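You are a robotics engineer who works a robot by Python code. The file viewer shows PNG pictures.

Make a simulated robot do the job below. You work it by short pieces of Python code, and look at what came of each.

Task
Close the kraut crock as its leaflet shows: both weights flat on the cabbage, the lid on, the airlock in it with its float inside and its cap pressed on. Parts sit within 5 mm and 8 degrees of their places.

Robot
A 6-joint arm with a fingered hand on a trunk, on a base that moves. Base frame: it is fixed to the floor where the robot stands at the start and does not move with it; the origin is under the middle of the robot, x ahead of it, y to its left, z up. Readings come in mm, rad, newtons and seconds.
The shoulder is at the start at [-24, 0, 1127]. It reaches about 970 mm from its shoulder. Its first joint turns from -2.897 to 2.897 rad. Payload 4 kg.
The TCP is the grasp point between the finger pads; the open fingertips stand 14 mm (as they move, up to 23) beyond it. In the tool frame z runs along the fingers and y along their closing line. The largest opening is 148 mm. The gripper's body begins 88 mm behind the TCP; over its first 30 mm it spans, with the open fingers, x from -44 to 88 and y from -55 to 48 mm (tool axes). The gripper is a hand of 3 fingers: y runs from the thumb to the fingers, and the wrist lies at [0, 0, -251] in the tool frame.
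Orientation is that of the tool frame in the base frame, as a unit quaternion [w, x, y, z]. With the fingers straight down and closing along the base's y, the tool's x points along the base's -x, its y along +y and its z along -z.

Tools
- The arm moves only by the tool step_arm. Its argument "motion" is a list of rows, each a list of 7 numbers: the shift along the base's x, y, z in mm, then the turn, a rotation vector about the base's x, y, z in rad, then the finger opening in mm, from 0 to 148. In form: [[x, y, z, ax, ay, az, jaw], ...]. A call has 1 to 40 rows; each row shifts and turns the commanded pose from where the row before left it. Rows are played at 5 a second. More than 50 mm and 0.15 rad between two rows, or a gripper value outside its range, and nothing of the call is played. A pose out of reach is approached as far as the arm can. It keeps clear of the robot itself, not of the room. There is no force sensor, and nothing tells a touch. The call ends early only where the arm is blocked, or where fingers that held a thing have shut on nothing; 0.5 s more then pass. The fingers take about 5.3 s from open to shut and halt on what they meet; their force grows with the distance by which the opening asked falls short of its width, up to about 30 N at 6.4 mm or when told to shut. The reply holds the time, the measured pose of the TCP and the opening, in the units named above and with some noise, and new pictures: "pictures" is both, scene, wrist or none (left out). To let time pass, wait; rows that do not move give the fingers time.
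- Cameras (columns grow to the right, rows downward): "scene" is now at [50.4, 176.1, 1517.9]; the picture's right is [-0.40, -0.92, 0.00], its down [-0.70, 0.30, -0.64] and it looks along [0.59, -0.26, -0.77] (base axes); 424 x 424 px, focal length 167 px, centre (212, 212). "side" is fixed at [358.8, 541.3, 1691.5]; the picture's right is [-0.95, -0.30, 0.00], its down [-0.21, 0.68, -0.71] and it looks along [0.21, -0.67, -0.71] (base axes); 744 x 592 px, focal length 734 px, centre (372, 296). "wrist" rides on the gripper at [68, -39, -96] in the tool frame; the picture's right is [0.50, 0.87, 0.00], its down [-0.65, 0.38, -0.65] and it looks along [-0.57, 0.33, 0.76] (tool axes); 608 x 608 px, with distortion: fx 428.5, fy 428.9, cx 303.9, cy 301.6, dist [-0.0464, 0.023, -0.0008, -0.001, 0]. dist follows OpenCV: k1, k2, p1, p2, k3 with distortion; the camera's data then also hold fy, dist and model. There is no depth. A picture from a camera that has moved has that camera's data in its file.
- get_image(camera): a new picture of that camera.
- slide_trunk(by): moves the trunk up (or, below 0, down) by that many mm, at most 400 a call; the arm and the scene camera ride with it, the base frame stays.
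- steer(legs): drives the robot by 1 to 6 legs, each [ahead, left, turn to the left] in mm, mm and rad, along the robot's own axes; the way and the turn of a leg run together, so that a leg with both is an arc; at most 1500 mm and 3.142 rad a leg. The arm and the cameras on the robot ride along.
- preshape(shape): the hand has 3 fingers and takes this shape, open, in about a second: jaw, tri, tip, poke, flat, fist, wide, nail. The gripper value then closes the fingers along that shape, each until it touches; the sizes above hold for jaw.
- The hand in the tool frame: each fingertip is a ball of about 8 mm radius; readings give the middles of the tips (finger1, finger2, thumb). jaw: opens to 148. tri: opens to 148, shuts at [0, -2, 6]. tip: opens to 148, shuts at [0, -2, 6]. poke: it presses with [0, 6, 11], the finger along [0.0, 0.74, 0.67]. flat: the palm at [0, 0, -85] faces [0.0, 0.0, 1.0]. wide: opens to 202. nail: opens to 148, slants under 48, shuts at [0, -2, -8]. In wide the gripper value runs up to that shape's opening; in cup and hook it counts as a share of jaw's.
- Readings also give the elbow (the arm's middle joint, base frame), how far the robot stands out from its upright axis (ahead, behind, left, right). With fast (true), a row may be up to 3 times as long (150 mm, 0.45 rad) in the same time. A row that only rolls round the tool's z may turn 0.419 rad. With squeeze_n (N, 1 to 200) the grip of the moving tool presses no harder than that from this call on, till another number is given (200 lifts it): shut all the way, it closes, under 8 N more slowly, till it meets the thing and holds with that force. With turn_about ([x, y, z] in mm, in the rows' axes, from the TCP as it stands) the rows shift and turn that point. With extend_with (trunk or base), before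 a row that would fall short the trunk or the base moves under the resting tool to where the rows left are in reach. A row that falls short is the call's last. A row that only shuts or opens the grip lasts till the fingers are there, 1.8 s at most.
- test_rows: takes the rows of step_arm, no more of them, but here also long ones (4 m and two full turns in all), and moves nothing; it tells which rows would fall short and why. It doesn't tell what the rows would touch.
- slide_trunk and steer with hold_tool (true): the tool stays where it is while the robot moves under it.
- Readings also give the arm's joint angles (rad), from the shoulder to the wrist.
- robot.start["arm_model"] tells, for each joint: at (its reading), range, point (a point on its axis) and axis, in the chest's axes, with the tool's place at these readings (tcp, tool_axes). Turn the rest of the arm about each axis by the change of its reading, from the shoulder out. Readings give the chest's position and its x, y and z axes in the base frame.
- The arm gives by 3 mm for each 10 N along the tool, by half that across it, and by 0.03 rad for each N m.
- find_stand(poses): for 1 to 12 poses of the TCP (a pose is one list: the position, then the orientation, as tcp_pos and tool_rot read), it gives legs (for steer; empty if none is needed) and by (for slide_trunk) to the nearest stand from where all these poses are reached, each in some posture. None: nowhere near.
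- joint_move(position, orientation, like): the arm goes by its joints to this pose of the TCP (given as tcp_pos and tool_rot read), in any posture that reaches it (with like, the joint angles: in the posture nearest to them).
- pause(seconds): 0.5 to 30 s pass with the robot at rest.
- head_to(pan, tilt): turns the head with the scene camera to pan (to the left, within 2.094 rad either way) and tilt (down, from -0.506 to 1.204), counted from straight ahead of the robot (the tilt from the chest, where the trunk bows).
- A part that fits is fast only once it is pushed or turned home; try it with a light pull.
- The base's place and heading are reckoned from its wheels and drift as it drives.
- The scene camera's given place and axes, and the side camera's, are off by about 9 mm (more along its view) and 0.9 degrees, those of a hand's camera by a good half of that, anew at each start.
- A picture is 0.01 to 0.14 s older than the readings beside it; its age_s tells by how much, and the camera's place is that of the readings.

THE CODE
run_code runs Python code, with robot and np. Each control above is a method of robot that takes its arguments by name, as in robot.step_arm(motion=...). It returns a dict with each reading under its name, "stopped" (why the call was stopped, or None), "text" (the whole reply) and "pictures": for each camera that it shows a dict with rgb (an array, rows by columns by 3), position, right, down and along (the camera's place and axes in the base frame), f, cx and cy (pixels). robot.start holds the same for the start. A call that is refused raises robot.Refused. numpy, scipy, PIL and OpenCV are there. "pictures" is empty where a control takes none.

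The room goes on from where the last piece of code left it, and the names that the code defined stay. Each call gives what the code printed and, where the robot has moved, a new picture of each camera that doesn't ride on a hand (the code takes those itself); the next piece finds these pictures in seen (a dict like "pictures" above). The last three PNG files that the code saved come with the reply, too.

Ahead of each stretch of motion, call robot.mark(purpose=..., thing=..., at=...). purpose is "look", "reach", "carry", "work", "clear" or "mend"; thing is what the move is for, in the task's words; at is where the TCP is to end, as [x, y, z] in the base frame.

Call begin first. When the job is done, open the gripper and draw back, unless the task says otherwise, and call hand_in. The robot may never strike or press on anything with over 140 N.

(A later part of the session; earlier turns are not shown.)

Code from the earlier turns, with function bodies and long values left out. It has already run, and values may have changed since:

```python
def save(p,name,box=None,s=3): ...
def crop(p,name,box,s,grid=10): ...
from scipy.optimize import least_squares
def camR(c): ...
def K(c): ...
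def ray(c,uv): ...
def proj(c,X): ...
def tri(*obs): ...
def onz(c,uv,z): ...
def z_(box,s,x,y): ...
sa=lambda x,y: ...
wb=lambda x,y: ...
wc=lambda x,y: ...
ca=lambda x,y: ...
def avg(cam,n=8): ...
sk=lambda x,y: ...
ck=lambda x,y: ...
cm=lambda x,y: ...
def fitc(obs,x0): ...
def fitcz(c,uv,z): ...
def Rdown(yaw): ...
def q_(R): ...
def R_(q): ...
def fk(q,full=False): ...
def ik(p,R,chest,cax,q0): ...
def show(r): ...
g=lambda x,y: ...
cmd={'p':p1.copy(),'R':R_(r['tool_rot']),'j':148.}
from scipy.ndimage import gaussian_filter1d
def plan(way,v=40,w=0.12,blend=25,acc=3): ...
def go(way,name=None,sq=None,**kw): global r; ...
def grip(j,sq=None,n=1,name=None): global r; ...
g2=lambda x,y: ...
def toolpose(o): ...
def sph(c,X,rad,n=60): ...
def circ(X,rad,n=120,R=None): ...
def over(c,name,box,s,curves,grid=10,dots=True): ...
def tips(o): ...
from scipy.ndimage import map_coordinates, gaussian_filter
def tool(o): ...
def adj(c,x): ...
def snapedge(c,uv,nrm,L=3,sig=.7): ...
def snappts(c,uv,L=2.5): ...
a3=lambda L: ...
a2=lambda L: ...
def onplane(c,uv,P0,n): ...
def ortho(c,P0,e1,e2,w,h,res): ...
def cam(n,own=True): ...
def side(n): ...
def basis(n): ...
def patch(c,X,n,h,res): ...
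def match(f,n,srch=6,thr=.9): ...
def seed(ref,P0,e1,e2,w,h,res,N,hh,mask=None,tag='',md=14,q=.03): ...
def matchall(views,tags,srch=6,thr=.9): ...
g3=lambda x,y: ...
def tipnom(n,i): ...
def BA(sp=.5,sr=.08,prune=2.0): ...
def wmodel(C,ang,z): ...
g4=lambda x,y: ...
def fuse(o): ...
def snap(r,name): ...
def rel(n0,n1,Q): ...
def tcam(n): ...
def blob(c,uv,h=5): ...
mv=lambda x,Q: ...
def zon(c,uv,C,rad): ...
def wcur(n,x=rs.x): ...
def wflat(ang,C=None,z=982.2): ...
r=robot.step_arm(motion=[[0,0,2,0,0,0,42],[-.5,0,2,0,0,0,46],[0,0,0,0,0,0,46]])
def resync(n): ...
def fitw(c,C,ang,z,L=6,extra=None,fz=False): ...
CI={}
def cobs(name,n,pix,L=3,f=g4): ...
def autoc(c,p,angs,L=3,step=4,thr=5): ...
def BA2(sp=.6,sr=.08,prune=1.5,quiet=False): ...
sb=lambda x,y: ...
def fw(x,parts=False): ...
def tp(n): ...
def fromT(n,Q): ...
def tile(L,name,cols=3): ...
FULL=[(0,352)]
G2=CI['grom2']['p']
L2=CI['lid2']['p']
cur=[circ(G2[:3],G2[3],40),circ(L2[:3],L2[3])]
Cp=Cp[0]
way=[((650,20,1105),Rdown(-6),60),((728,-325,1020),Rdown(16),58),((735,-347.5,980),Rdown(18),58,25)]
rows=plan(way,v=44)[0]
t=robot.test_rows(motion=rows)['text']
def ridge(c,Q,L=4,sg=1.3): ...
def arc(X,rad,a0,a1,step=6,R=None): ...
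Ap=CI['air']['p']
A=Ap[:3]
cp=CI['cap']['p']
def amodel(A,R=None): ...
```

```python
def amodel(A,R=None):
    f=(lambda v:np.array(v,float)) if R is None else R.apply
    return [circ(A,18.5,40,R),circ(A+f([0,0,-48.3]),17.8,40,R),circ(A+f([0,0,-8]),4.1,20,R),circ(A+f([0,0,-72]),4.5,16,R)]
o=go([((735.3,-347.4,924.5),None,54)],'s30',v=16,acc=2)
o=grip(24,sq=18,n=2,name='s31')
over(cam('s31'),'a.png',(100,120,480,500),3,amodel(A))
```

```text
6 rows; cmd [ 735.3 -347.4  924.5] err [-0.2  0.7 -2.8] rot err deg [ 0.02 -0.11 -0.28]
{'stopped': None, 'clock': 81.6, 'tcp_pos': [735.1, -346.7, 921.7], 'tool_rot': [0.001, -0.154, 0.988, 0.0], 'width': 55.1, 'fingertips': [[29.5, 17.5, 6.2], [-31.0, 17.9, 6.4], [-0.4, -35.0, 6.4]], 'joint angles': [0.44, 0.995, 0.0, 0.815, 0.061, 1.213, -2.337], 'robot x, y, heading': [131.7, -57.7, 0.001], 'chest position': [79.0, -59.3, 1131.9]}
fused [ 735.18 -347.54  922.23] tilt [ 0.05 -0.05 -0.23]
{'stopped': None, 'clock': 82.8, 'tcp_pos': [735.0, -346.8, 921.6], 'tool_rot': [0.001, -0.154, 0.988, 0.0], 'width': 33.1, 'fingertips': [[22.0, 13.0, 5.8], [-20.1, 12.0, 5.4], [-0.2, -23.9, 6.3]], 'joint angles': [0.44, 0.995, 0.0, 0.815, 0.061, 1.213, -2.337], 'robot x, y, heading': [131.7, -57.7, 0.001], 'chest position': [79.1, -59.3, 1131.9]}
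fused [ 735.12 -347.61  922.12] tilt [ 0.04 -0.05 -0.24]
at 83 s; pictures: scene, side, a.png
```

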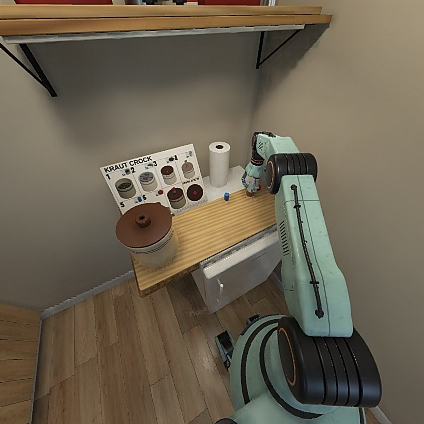

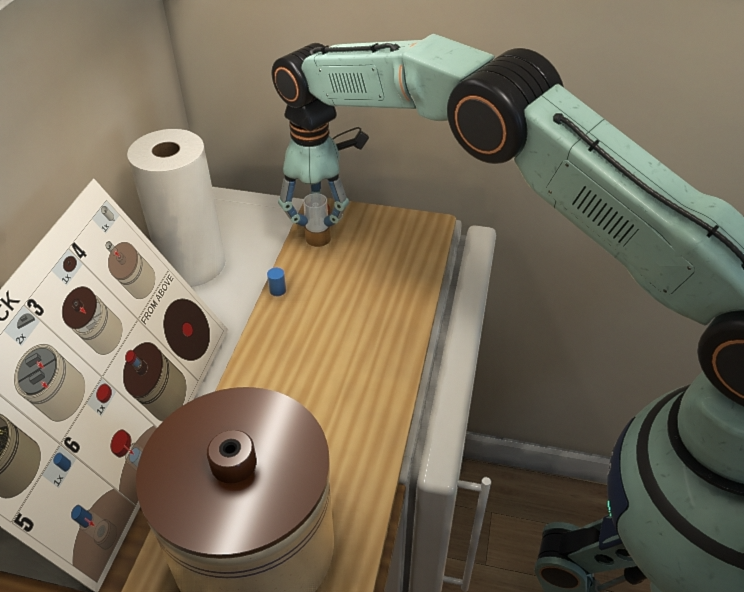

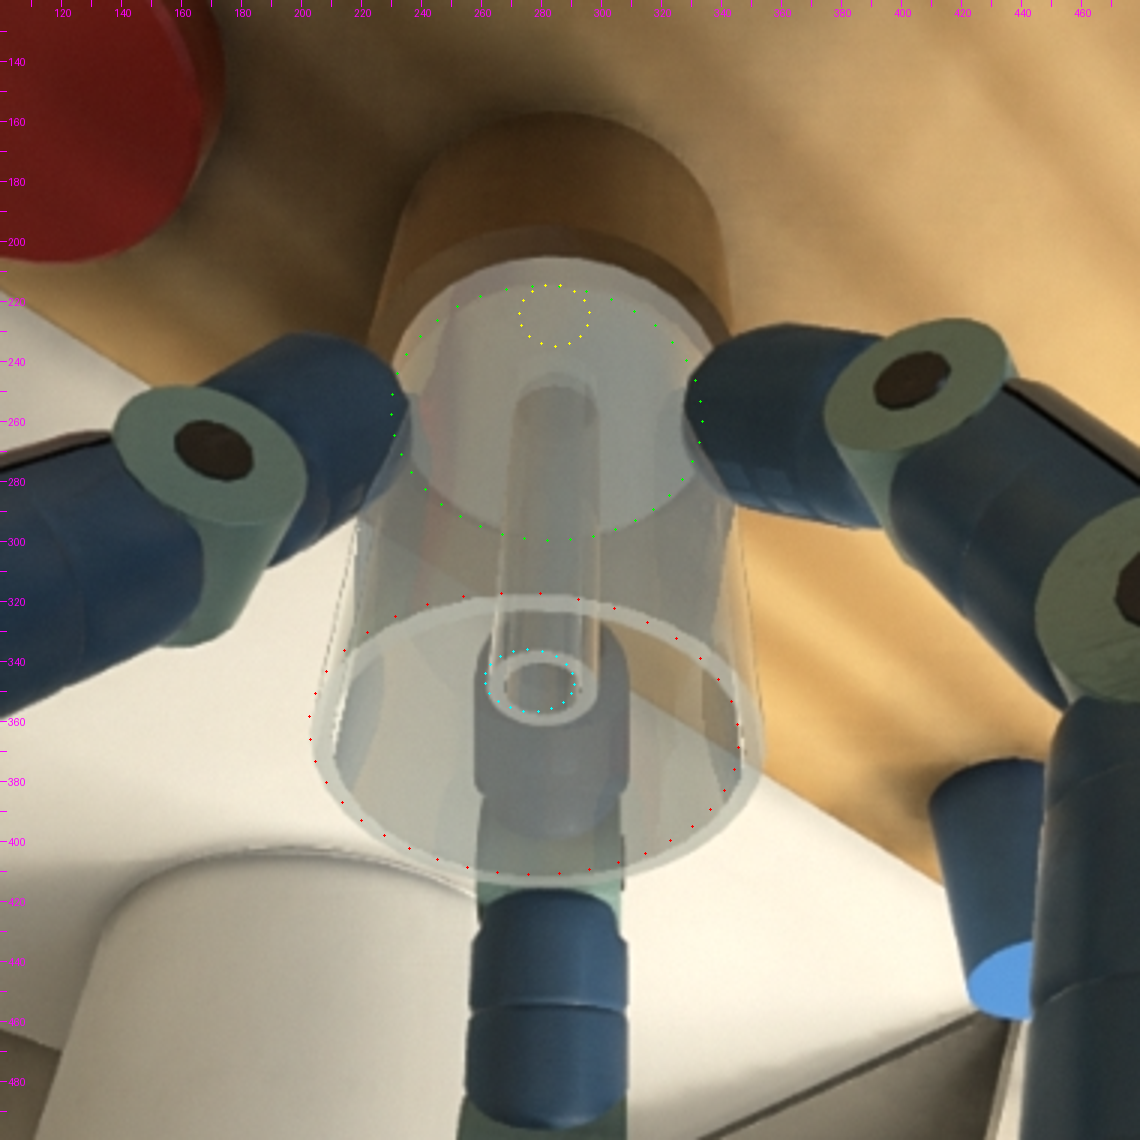

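```python
robot.mark(purpose='carry',thing='airlock',at=[612,200,1098])
o=go([(cmd['p']+[0,0,52],None,None)],'s32',v=12,acc=2)
A32=rel('s31','s32',A)
over(cam('s32'),'a.png',(100,80,480,460),3,amodel(A32))
over(side('s32'),'b.png',(265,150,365,255),10,amodel(A32))
```

```text
7 rows; cmd [ 735.3 -347.4  976.5] err [ 0.7  0.7 -2.6] rot err deg [ 0.02 -0.11 -0.28]
{'stopped': None, 'clock': 84.5, 'tcp_pos': [736.0, -346.7, 973.9], 'tool_rot': [0.001, -0.154, 0.988, 0.0], 'width': 33.1, 'fingertips': [[22.0, 13.0, 5.8], [-20.1, 12.0, 5.4], [-0.2, -23.9, 6.3]], 'joint angles': [0.445, 0.939, 0.0, 0.773, 0.061, 1.309, -2.335], 'robot x, y, heading': [131.7, -57.7, 0.001], 'chest position': [79.1, -59.3, 1131.9]}
fused [ 735.72 -347.27  974.67] tilt [ 0.04 -0.09 -0.26]
at 85 s; pictures: scene, side, a.png, b.png
```

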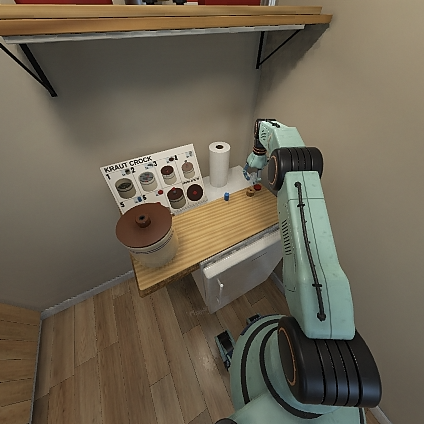

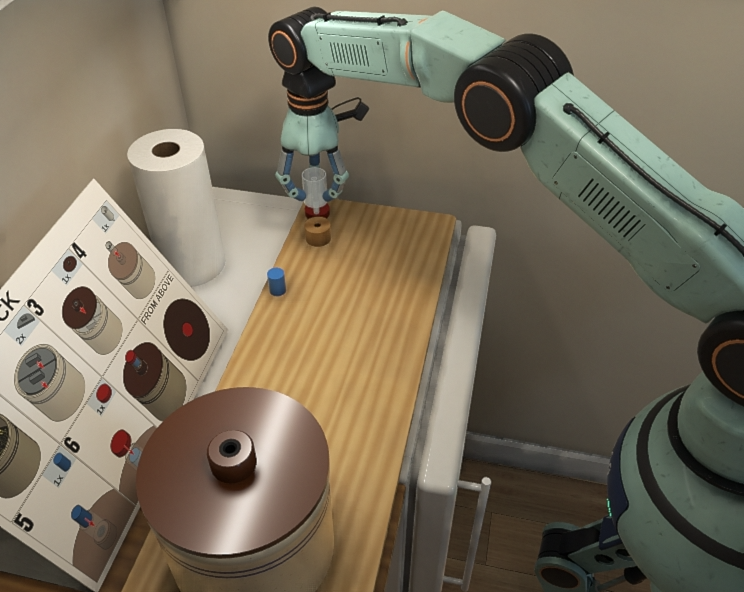

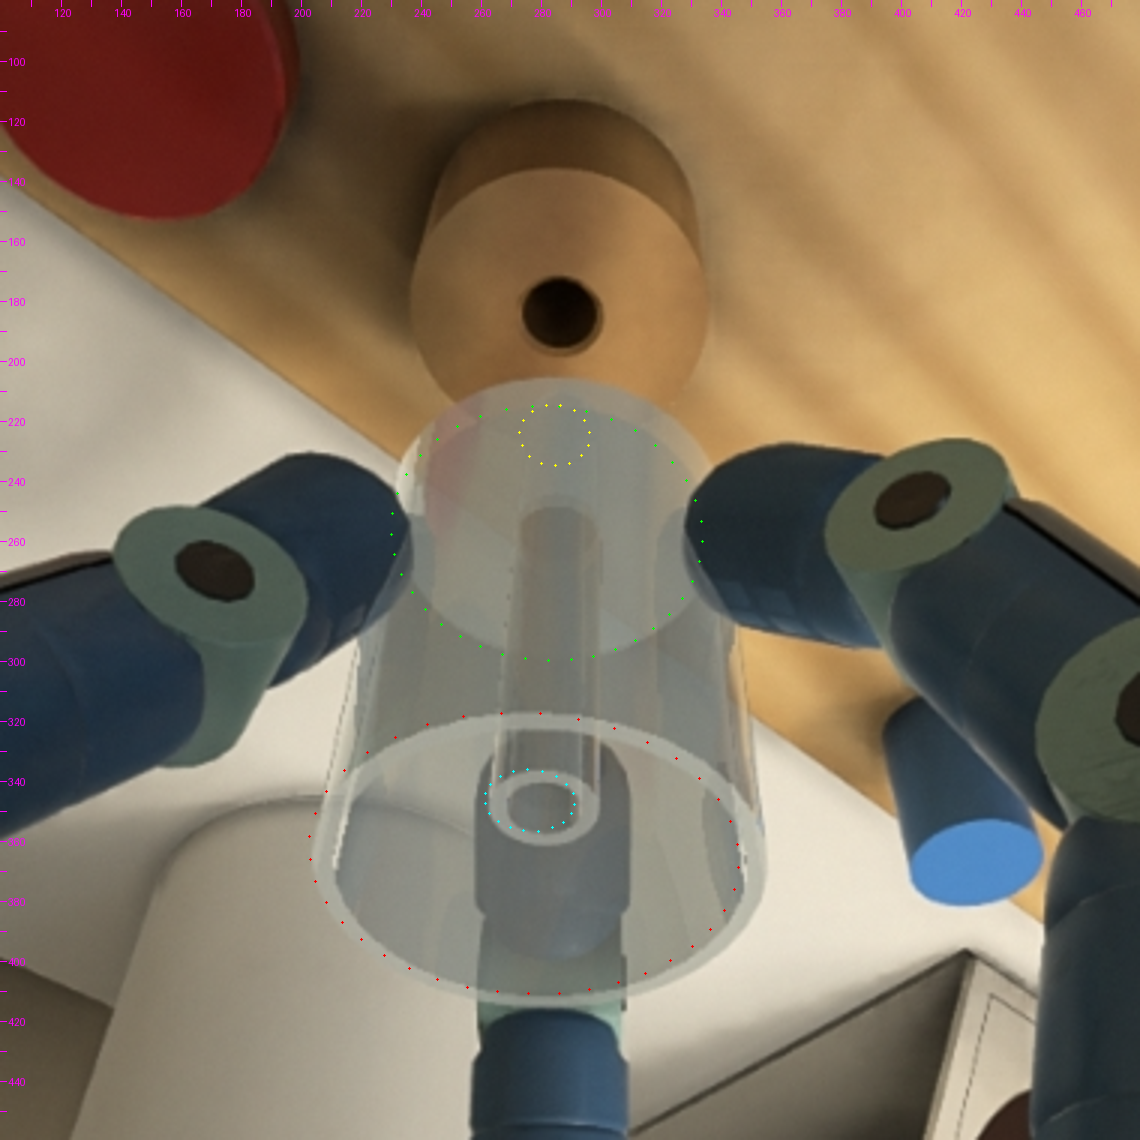

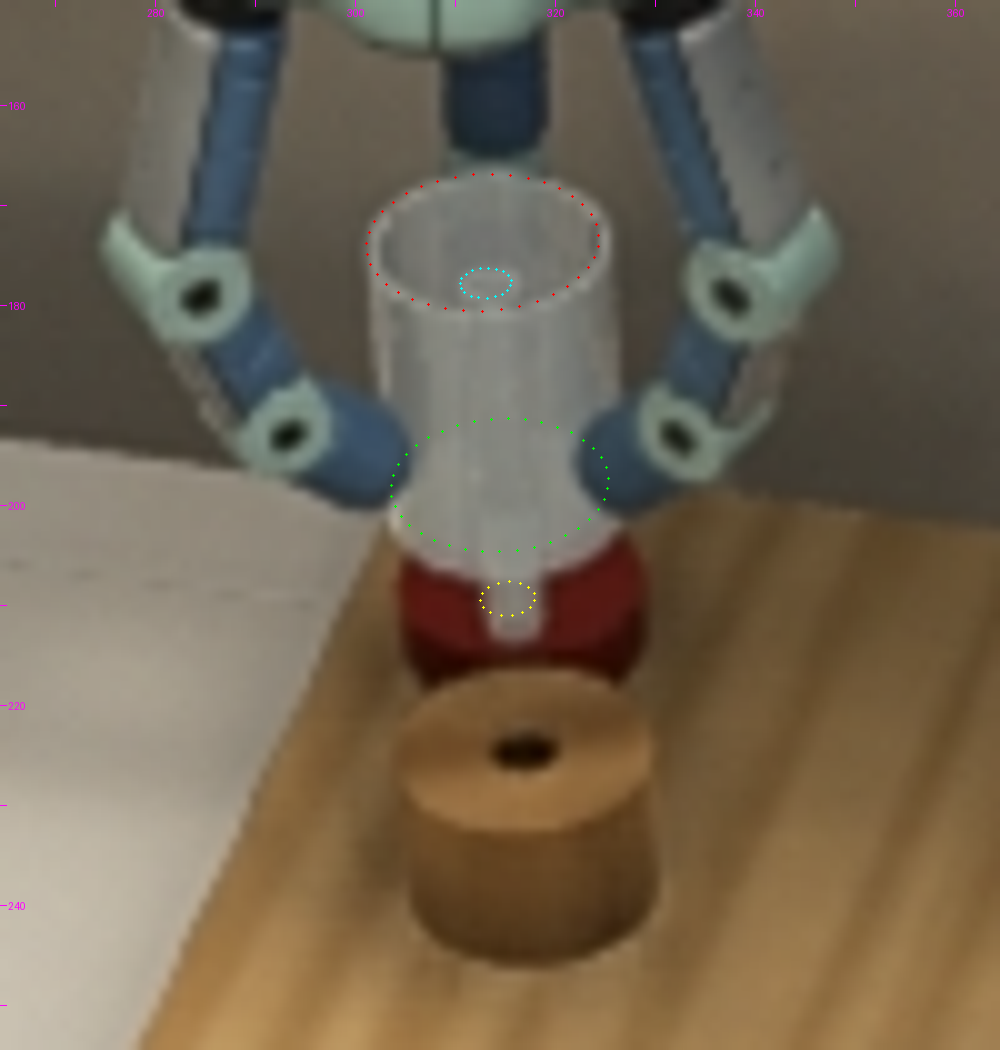

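```python
way=[((710,-290,1030),None,None),((630,60,1150),Rdown(24),None),((611.5,199.5,1146),Rdown(25),None),((611.5,199.5,1137),None,None,10)]
rows,path,_=plan(way,v=40);print(path[-8:]);t=robot.test_rows(motion=rows)['text'];print(t)
if t.startswith('every'):
    o=go(way,'s33',v=40)
    A33=rel('s31','s33',A);print(A33)
    G2=CI['grom2']['p'];L2=CI['lid2']['p'];cur=[circ(G2[:3],G2[3],40),circ(L2[:3],L2[3]),circ(G2[:3],21,40)]
    over(cam('s33'),'a.png',(0,0,608,608),1.8,amodel(A33)+cur)
    over(side('s33'),'b.png',(165,370,285,500),8,amodel(A33)+cur)
```

```text
[[ 639.03   21.18 1136.07]
 [ 631.61   59.02 1144.28]
 [ 625.22   97.71 1148.08]
 [ 619.76  137.18 1147.79]
 [ 615.34  170.57 1145.27]
 [ 612.59  191.3  1141.8 ]
 [ 611.52  199.38 1138.69]
 [ 611.5   199.5  1137.  ]]
every row is in reach
fingertips at the last pose, as now bent (base frame): [[586.0, 202.0, 1129.0], [625.0, 219.0, 1130.0], [622.0, 178.0, 1129.0]]
19 rows; cmd [ 611.5  199.5 1137. ] err [ 1.   0.9 -3. ] rot err deg [-0.11 -0.02 -0.04]
{'stopped': None, 'clock': 88.7, 'tcp_pos': [612.5, 200.4, 1134.0], 'tool_rot': [0.0, -0.216, 0.976, -0.001], 'width': 33.2, 'fingertips': [[22.0, 12.1, 6.4], [-20.3, 11.4, 5.6], [-0.2, -23.9, 6.3]], 'joint angles': [-0.508, 0.415, 0.0, 1.281, -0.068, 1.333, -1.484], 'robot x, y, heading': [131.7, -57.7, 0.001], 'chest position': [79.1, -59.3, 1131.9]}
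fused [ 611.98  200.58 1134.06] tilt [-0.16  0.01 -0.07]
[ 612.64  201.2  1158.24]
at 89 s; pictures: scene, side, a.png, b.png
```

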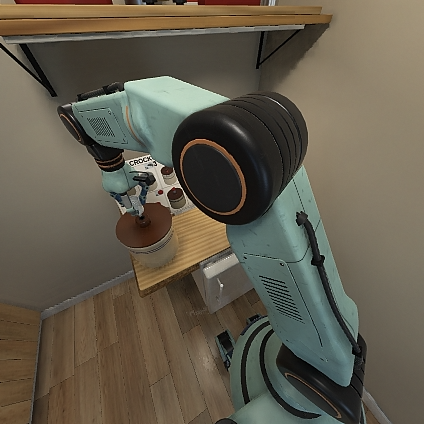

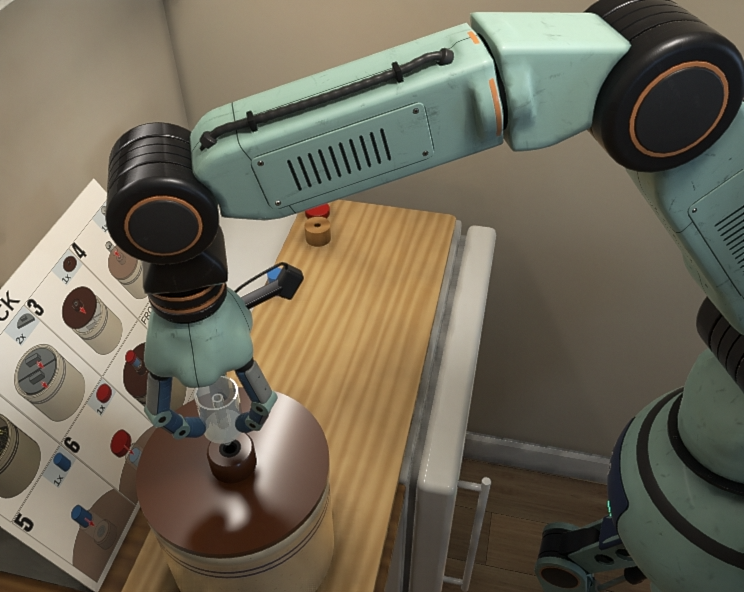

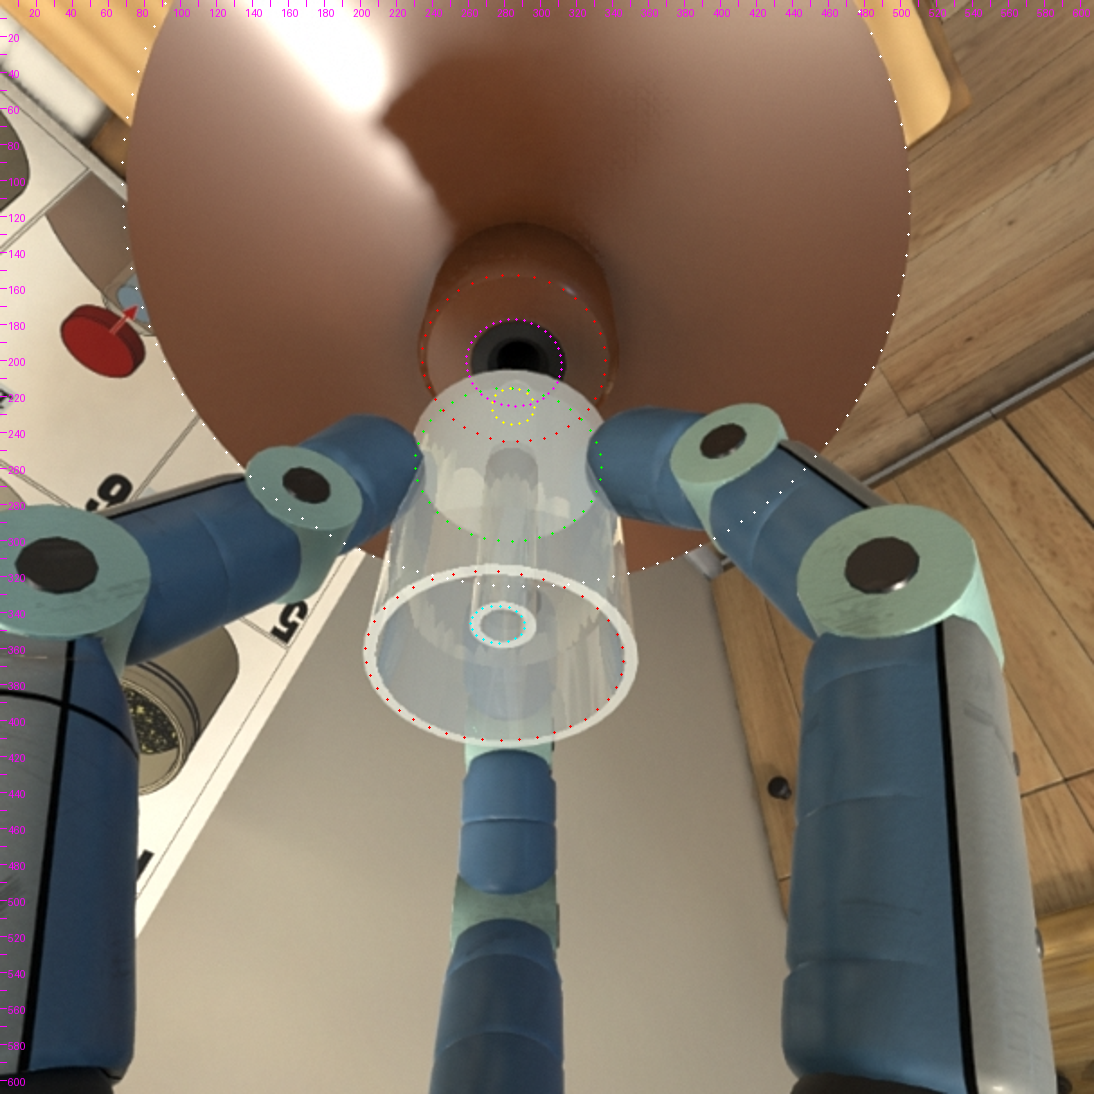

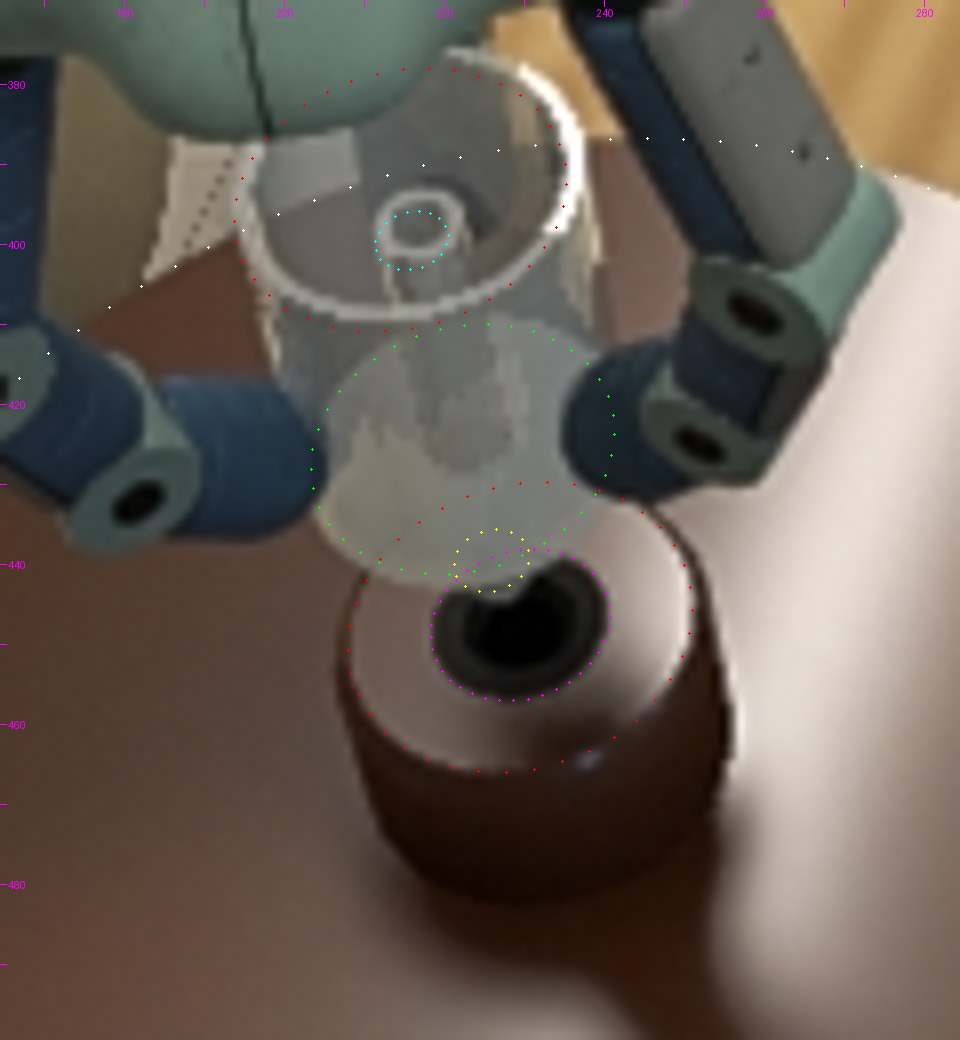

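```python
c=cam('s33')
CI['grom2']['obs']['s33']=autoc(c,G2,[(135,335)],3,8);CI['lid2']['obs']['s33']=autoc(c,L2,[(-65,5),(95,170)],3,6)
CI['h33']={'p':np.r_[A33,18.5],'obs':{'s33':ridge(c,circ(A33,18.5,50),5,2.2),'S':ridge(side('s33'),arc(A33+[0,-1.5,0],18.5,20,260,10),2.5,.8)}}
matchall(['s33'],['leaf'],5,.88);BA2(quiet=True);G2=CI['grom2']['p'];L2=CI['lid2']['p'];H=CI['h33']['p'];c=cam('s33');cs=side('s33')
print(tp('s33')[0])
bw=autoc(c,np.r_[H[:2],H[2]-52,19.2],[(165,305)],3,7);bs=autoc(cs,np.r_[H[:2],H[2]-52,19.2],[(45,105),(150,170)],1.5,6)
fl=autoc(c,np.r_[H[:2],H[2]-48.3,17.8],[(0,30),(80,110)],3,6)
def ctr(c,uv,z,rad):
    Q=onz(c,uv,z)[:,:2];s=least_squares(lambda p:np.linalg.norm(Q-p,axis=1)-rad,H[:2],loss='soft_l1',f_scale=.2);return s.x,round(float(s.fun.std()),2)
for dz in(51,52,53):print(dz,ctr(c,bw,H[2]-dz,19.2),ctr(cs,bs,H[2]-dz,19.2),fitcz(c,bw,H[2]-dz))
print(fitc([(c,bw),(cs,bs)],np.r_[H[:2],H[2]-52,19.2]))
over(c,'a.png',(180,110,400,430),3.5,amodel(H[:3])+[circ(G2[:3],G2[3],40),circ(H[:3]-[0,0,52],19.2,40)])
over(cs,'b.png',(185,370,265,480),10,[circ(H[:3],18.5,40),circ(H[:3]-[0,0,52],19.2,40),circ(H[:3]-[0,0,78],3.5,20),circ(G2[:3],G2[3],40)])
```

```text
s33 6; 
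mount [ 7.46 -4.98 -5.29 -0.02 -0.03 -0.01] +- [0.14 0.18 0.37 0.04 0.04 0.04] 
side [ 3.74  5.04 -0.42  0.11 -0.05  0.09] +- [0.83 0.84 0.9  0.04 0.05 0.05] rt 8.396303314832192 tip rms 0.5194767411866795
rim [ 610.99  200.17 1031.91   85.6 ] {'S': 0.6, 's9': 1.2, 's8': 0.7, 's13': 1.8, 's18': 1.1, 's21': 2.2}
grom [ 610.97 -171.81  908.44   10.94] {'S': 0.1, 's1': 0.2, 's2': 0.1, 's18': 0.1, 's21': 0.2, 's17': 0.2, 's22': 0.1}
lid [ 610.83 -171.78  881.32   96.73] {'s1': 0.1, 's2': 0.2, 'S': 0.1, 's22': 0.1}
float [ 752.79 -207.37  901.71   13.4 ] {'S': 0.3, 's1': 0.6, 's16': 0.7, 's17': 1.4, 's29': 0.6}
grom2 [ 611.58  199.71 1070.82   10.92] {'s28': 0.1, 's27': 0.2, 'S': 0.1, 's33': 0.1}
lid2 [ 611.54  199.78 1043.38   96.66] {'s28': 0.8, 'S': 0.2, 's33': 0.3}
air [ 735.88 -347.13  946.25   18.49] {'s29': 0.3, 's14': 0.9, 's16': 0.5, 's17': 0.6, 'S': 0.3}
cap [ 761.57 -411.48  876.08   22.44] {'s29': 0.2, 's1': 0.3}
h33 [ 611.31  199.91 1160.08   18.51] {'s33': 0.4, 'S': 0.2}
[ 612.5   200.12 1134.13]
51 (array([611.51, 199.83]), 0.05) (array([611.22, 201.06]), 0.26) (array([611.45, 199.73,  19.1 ]), np.float64(0.044791196812872545))
52 (array([611.85, 200.2 ]), 0.05) (array([611.67, 200.5 ]), 0.27) (array([611.89, 200.26,  19.26]), np.float64(0.04515802428204952))
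53 (array([612.19, 200.57]), 0.07) (array([612.11, 199.94]), 0.27) (array([612.33, 200.79,  19.42]), np.float64(0.04552485175122659))
(array([ 611.85,  200.35, 1107.81,   19.23]), np.float64(0.19313469794599245))
at 89 s; pictures: a.png, b.png
```

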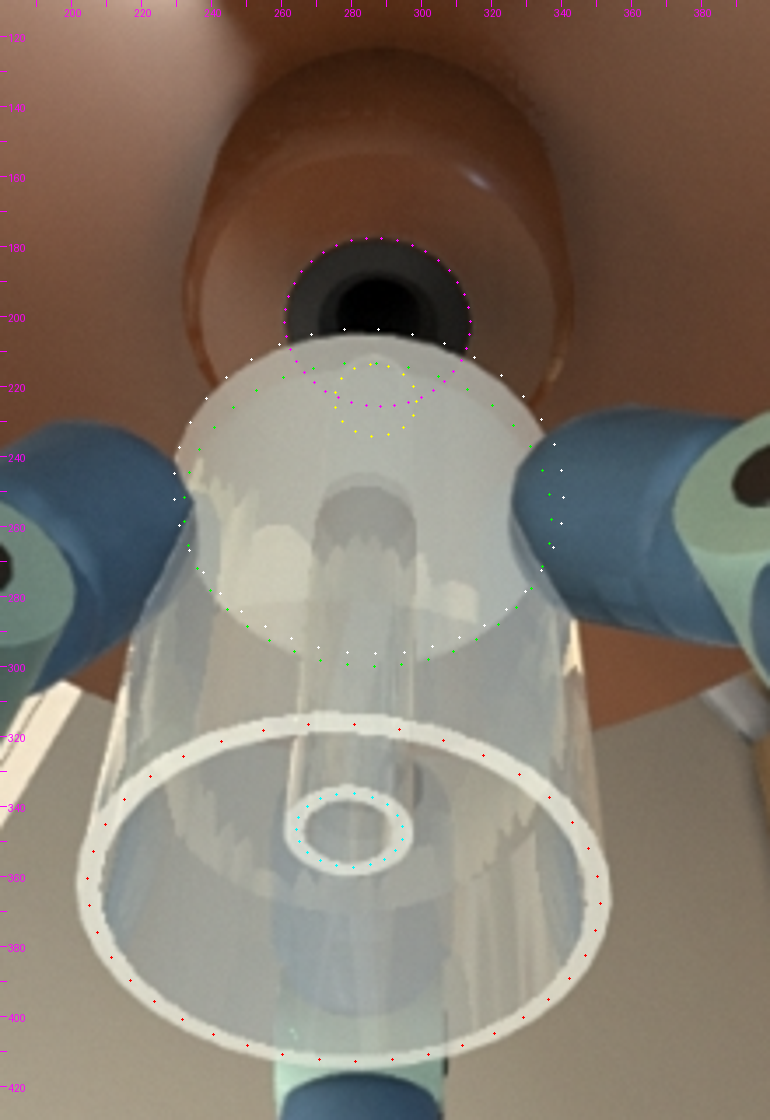

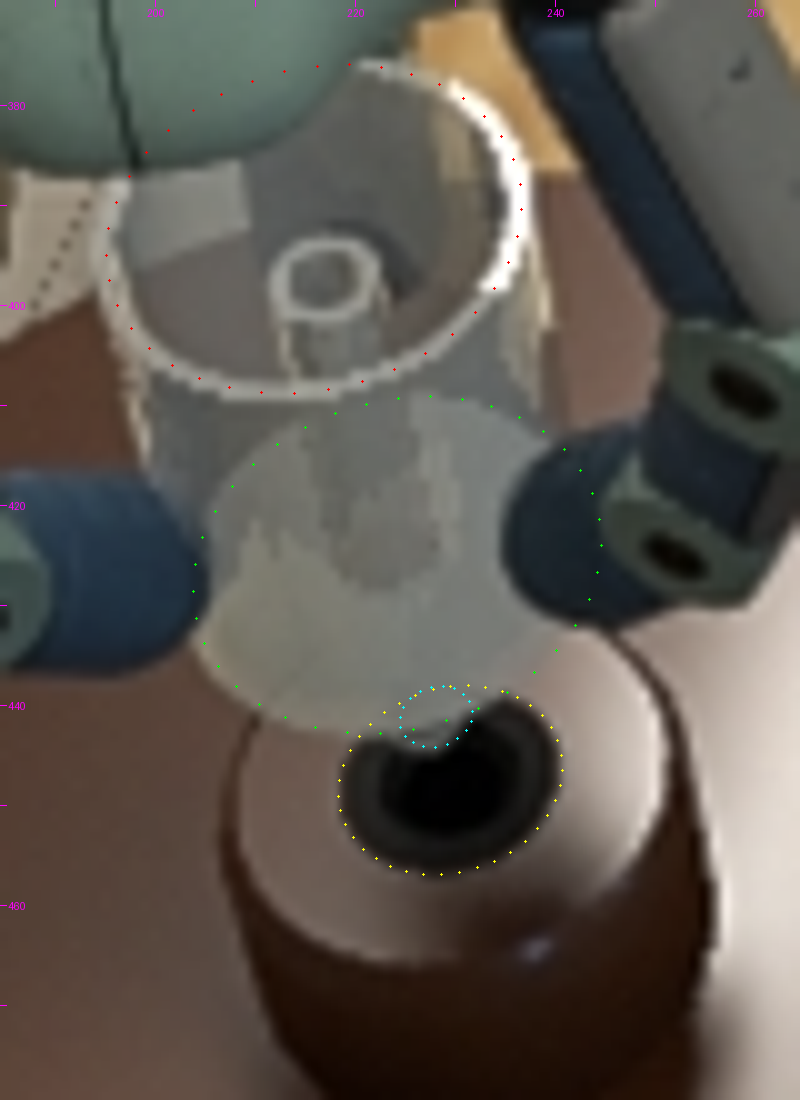

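```python
HT=tp('s33')[1].inv().apply(H[:3]-tp('s33')[0])
o=go([(cmd['p']+[-.3,-.8,-5],None,None),(cmd['p']+[-.3,-.8,-30],None,None)],'s34',v=4.5,acc=1.5)
def airfit(n,guess=None):
    g0=fromT(n,HT) if guess is None else np.array(guess);c=cam(n);cs=side(n)
    CI['lid2']['obs'][n]=autoc(c,L2,[(-65,-15),(115,170)],4,6)
    CI['h'+n]={'p':np.r_[g0,18.5],'obs':{n:ridge(c,circ(g0,18.5,50),6,2.2),'S':ridge(cs,arc(g0,18.5,20,260,10),2.5,.8)}}
    import io,contextlib
    with contextlib.redirect_stdout(io.StringIO()):
        matchall([n],['leaf'],5,.88);BA2(quiet=True)
    h=CI['h'+n]['p'];print('airlock top',h,'hole',CI['grom2']['p'],'tcp',tp(n)[0]);return h
H=airfit('s34')
def airshow(n,H):
    over(cam(n),'a.png',(0,0,608,608),1.8,amodel(H[:3])+[circ(G2[:3],G2[3],40),circ(L2[:3],L2[3])])
    over(side(n),'b.png',(175,380,285,500),9,[circ(H[:3],18.5,40),circ(H[:3]-[0,0,52.3],19.2,40),circ(G2[:3],21,40)])
airshow('s34',H)
```

```text
9 rows; cmd [ 611.2  198.7 1107. ] err [ 0.   1.1 -2.8] rot err deg [-0.11 -0.02 -0.04]
{'stopped': None, 'clock': 90.8, 'tcp_pos': [611.2, 199.8, 1104.2], 'tool_rot': [0.0, -0.216, 0.976, -0.001], 'width': 33.2, 'fingertips': [[22.0, 12.1, 6.4], [-20.3, 11.4, 5.6], [-0.2, -23.9, 6.3]], 'joint angles': [-0.503, 0.426, 0.0, 1.351, -0.068, 1.253, -1.485], 'robot x, y, heading': [131.7, -57.7, 0.001], 'chest position': [79.1, -59.3, 1131.9]}
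fused [ 611.36  198.75 1104.32] tilt [-0.13  0.05 -0.1 ]
airlock top [ 610.96  198.66 1130.     18.54] hole [ 611.48  199.69 1070.87   10.92] tcp [ 611.89  198.85 1104.1 ]
at 91 s; pictures: scene, side, a.png, b.png
```

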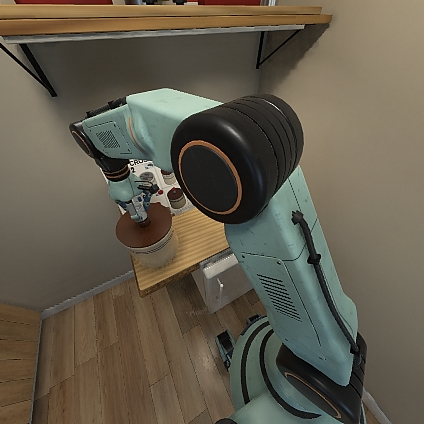

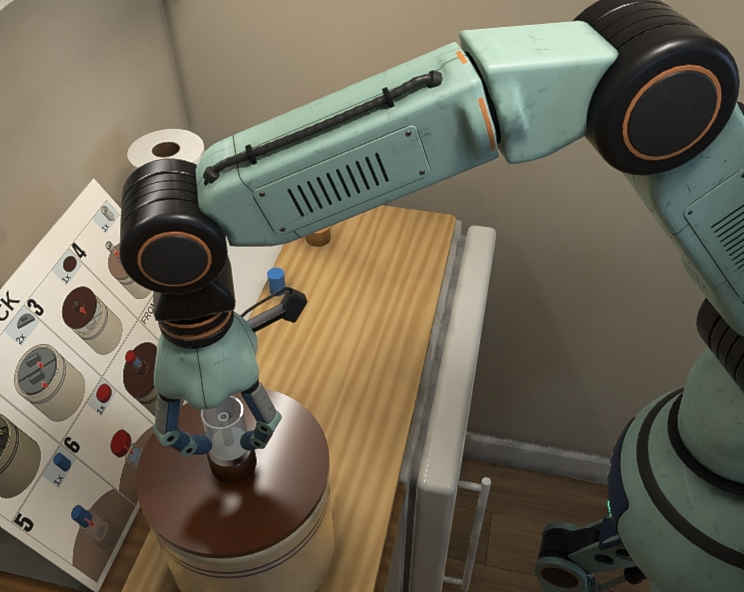

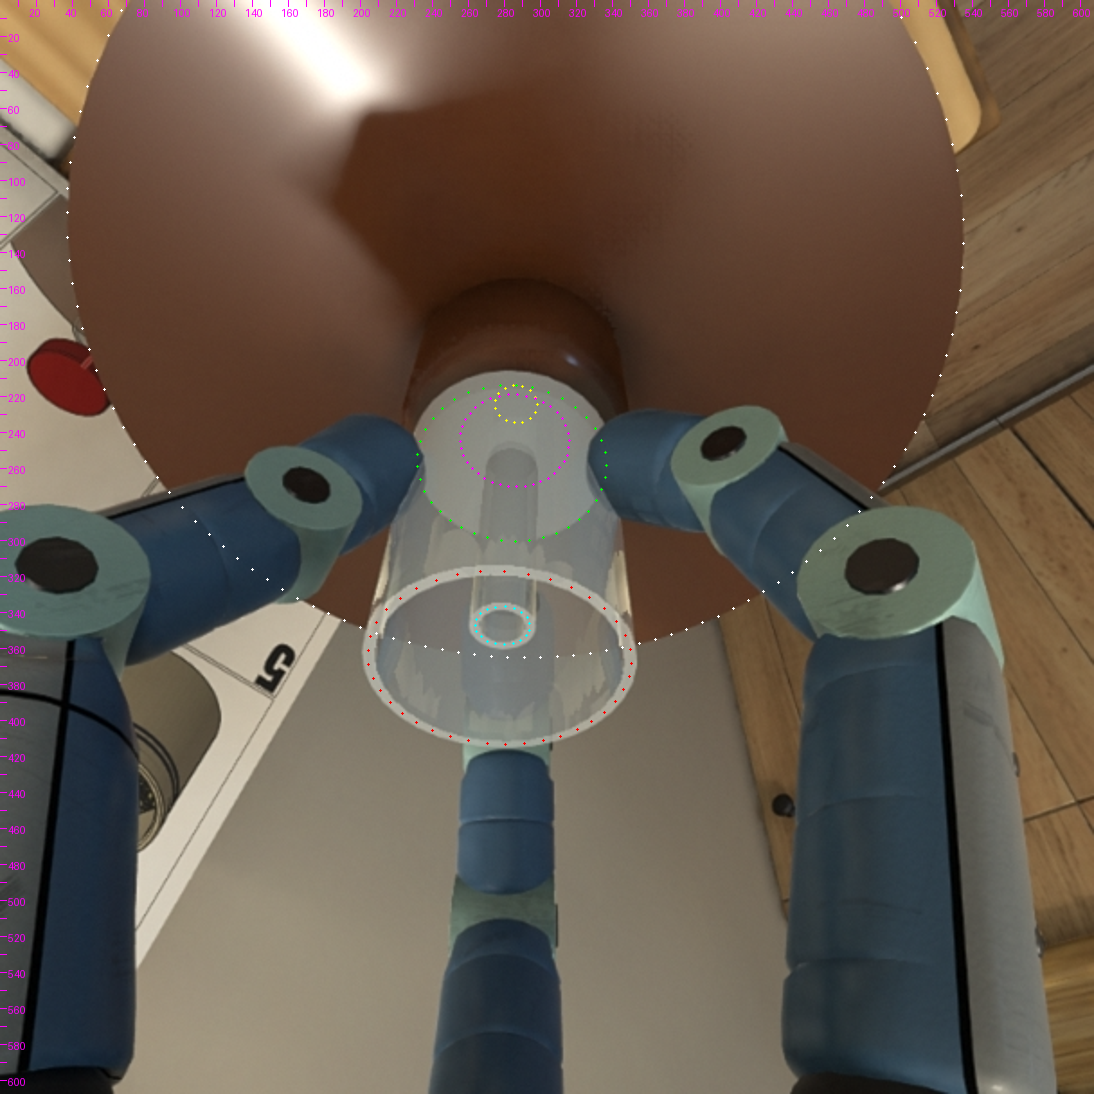

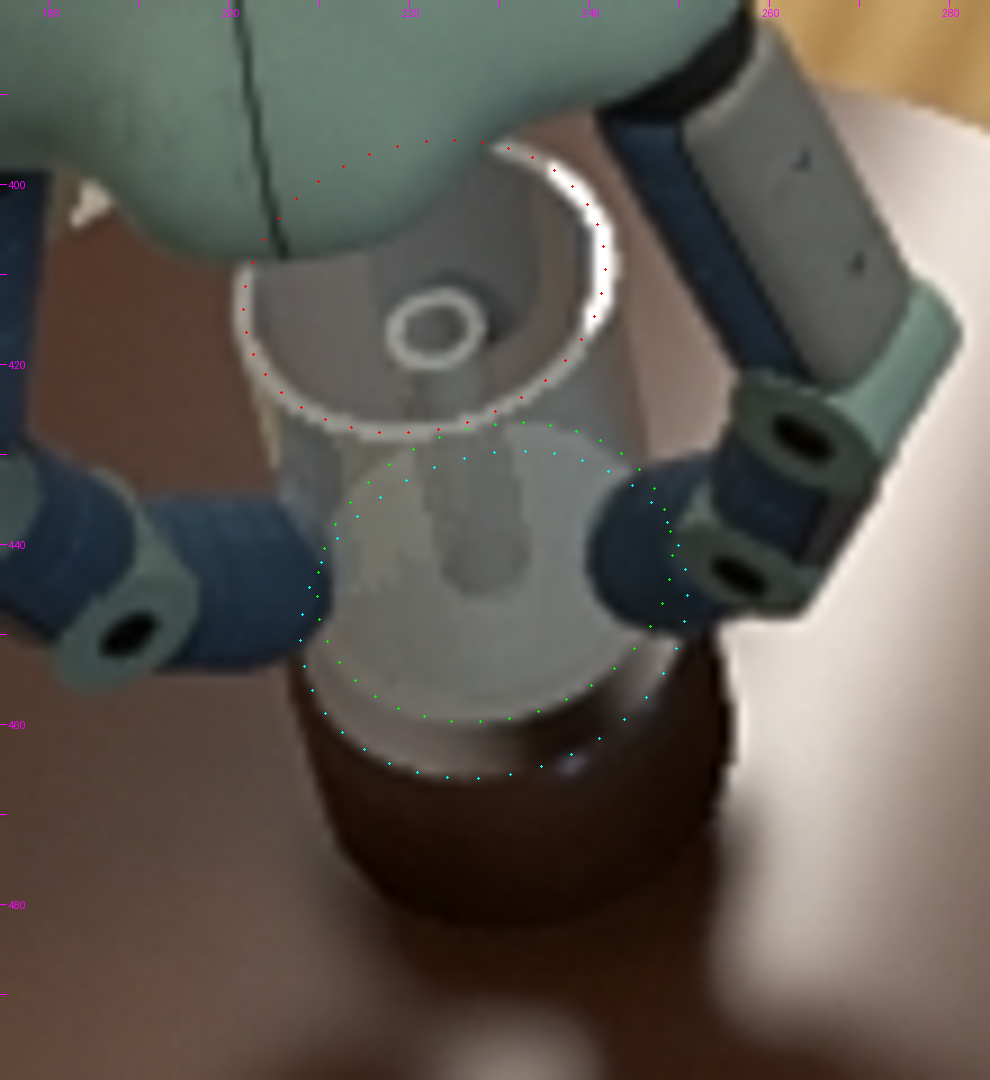

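```python
robot.mark(purpose='work',thing='airlock',at=[611.5,199.5,1097])
o=go([(cmd['p']+[.3,.6,-13],None,None)],'s35',v=3,acc=1)
H=airfit('s35');airshow('s35',H);print('gap',H[2]-52.3-G2[2])
```

```text
6 rows; cmd [ 611.5  199.3 1094. ] err [0.8 0.9 2.3] rot err deg [-0.11 -0.02 -0.04]
{'stopped': None, 'clock': 92.5, 'tcp_pos': [612.3, 200.2, 1096.3], 'tool_rot': [0.0, -0.216, 0.976, -0.001], 'width': 33.7, 'fingertips': [[20.8, 11.5, 4.3], [-20.3, 11.4, 5.6], [-0.4, -22.8, 5.3]], 'joint angles': [-0.501, 0.433, 0.0, 1.365, -0.068, 1.23, -1.485], 'robot x, y, heading': [131.7, -57.6, 0.003], 'chest position': [78.6, -59.2, 1131.9]}
fused [ 611.85  200.31 1096.35] tilt [-0.1  -0.01  0.04]
airlock top [ 611.26  199.92 1123.03   18.42] hole [ 611.46  199.74 1070.93   10.92] tcp [ 611.96  199.52 1096.08]
gap -0.08050396168846419
at 92 s; pictures: scene, side, a.png, b.png
```

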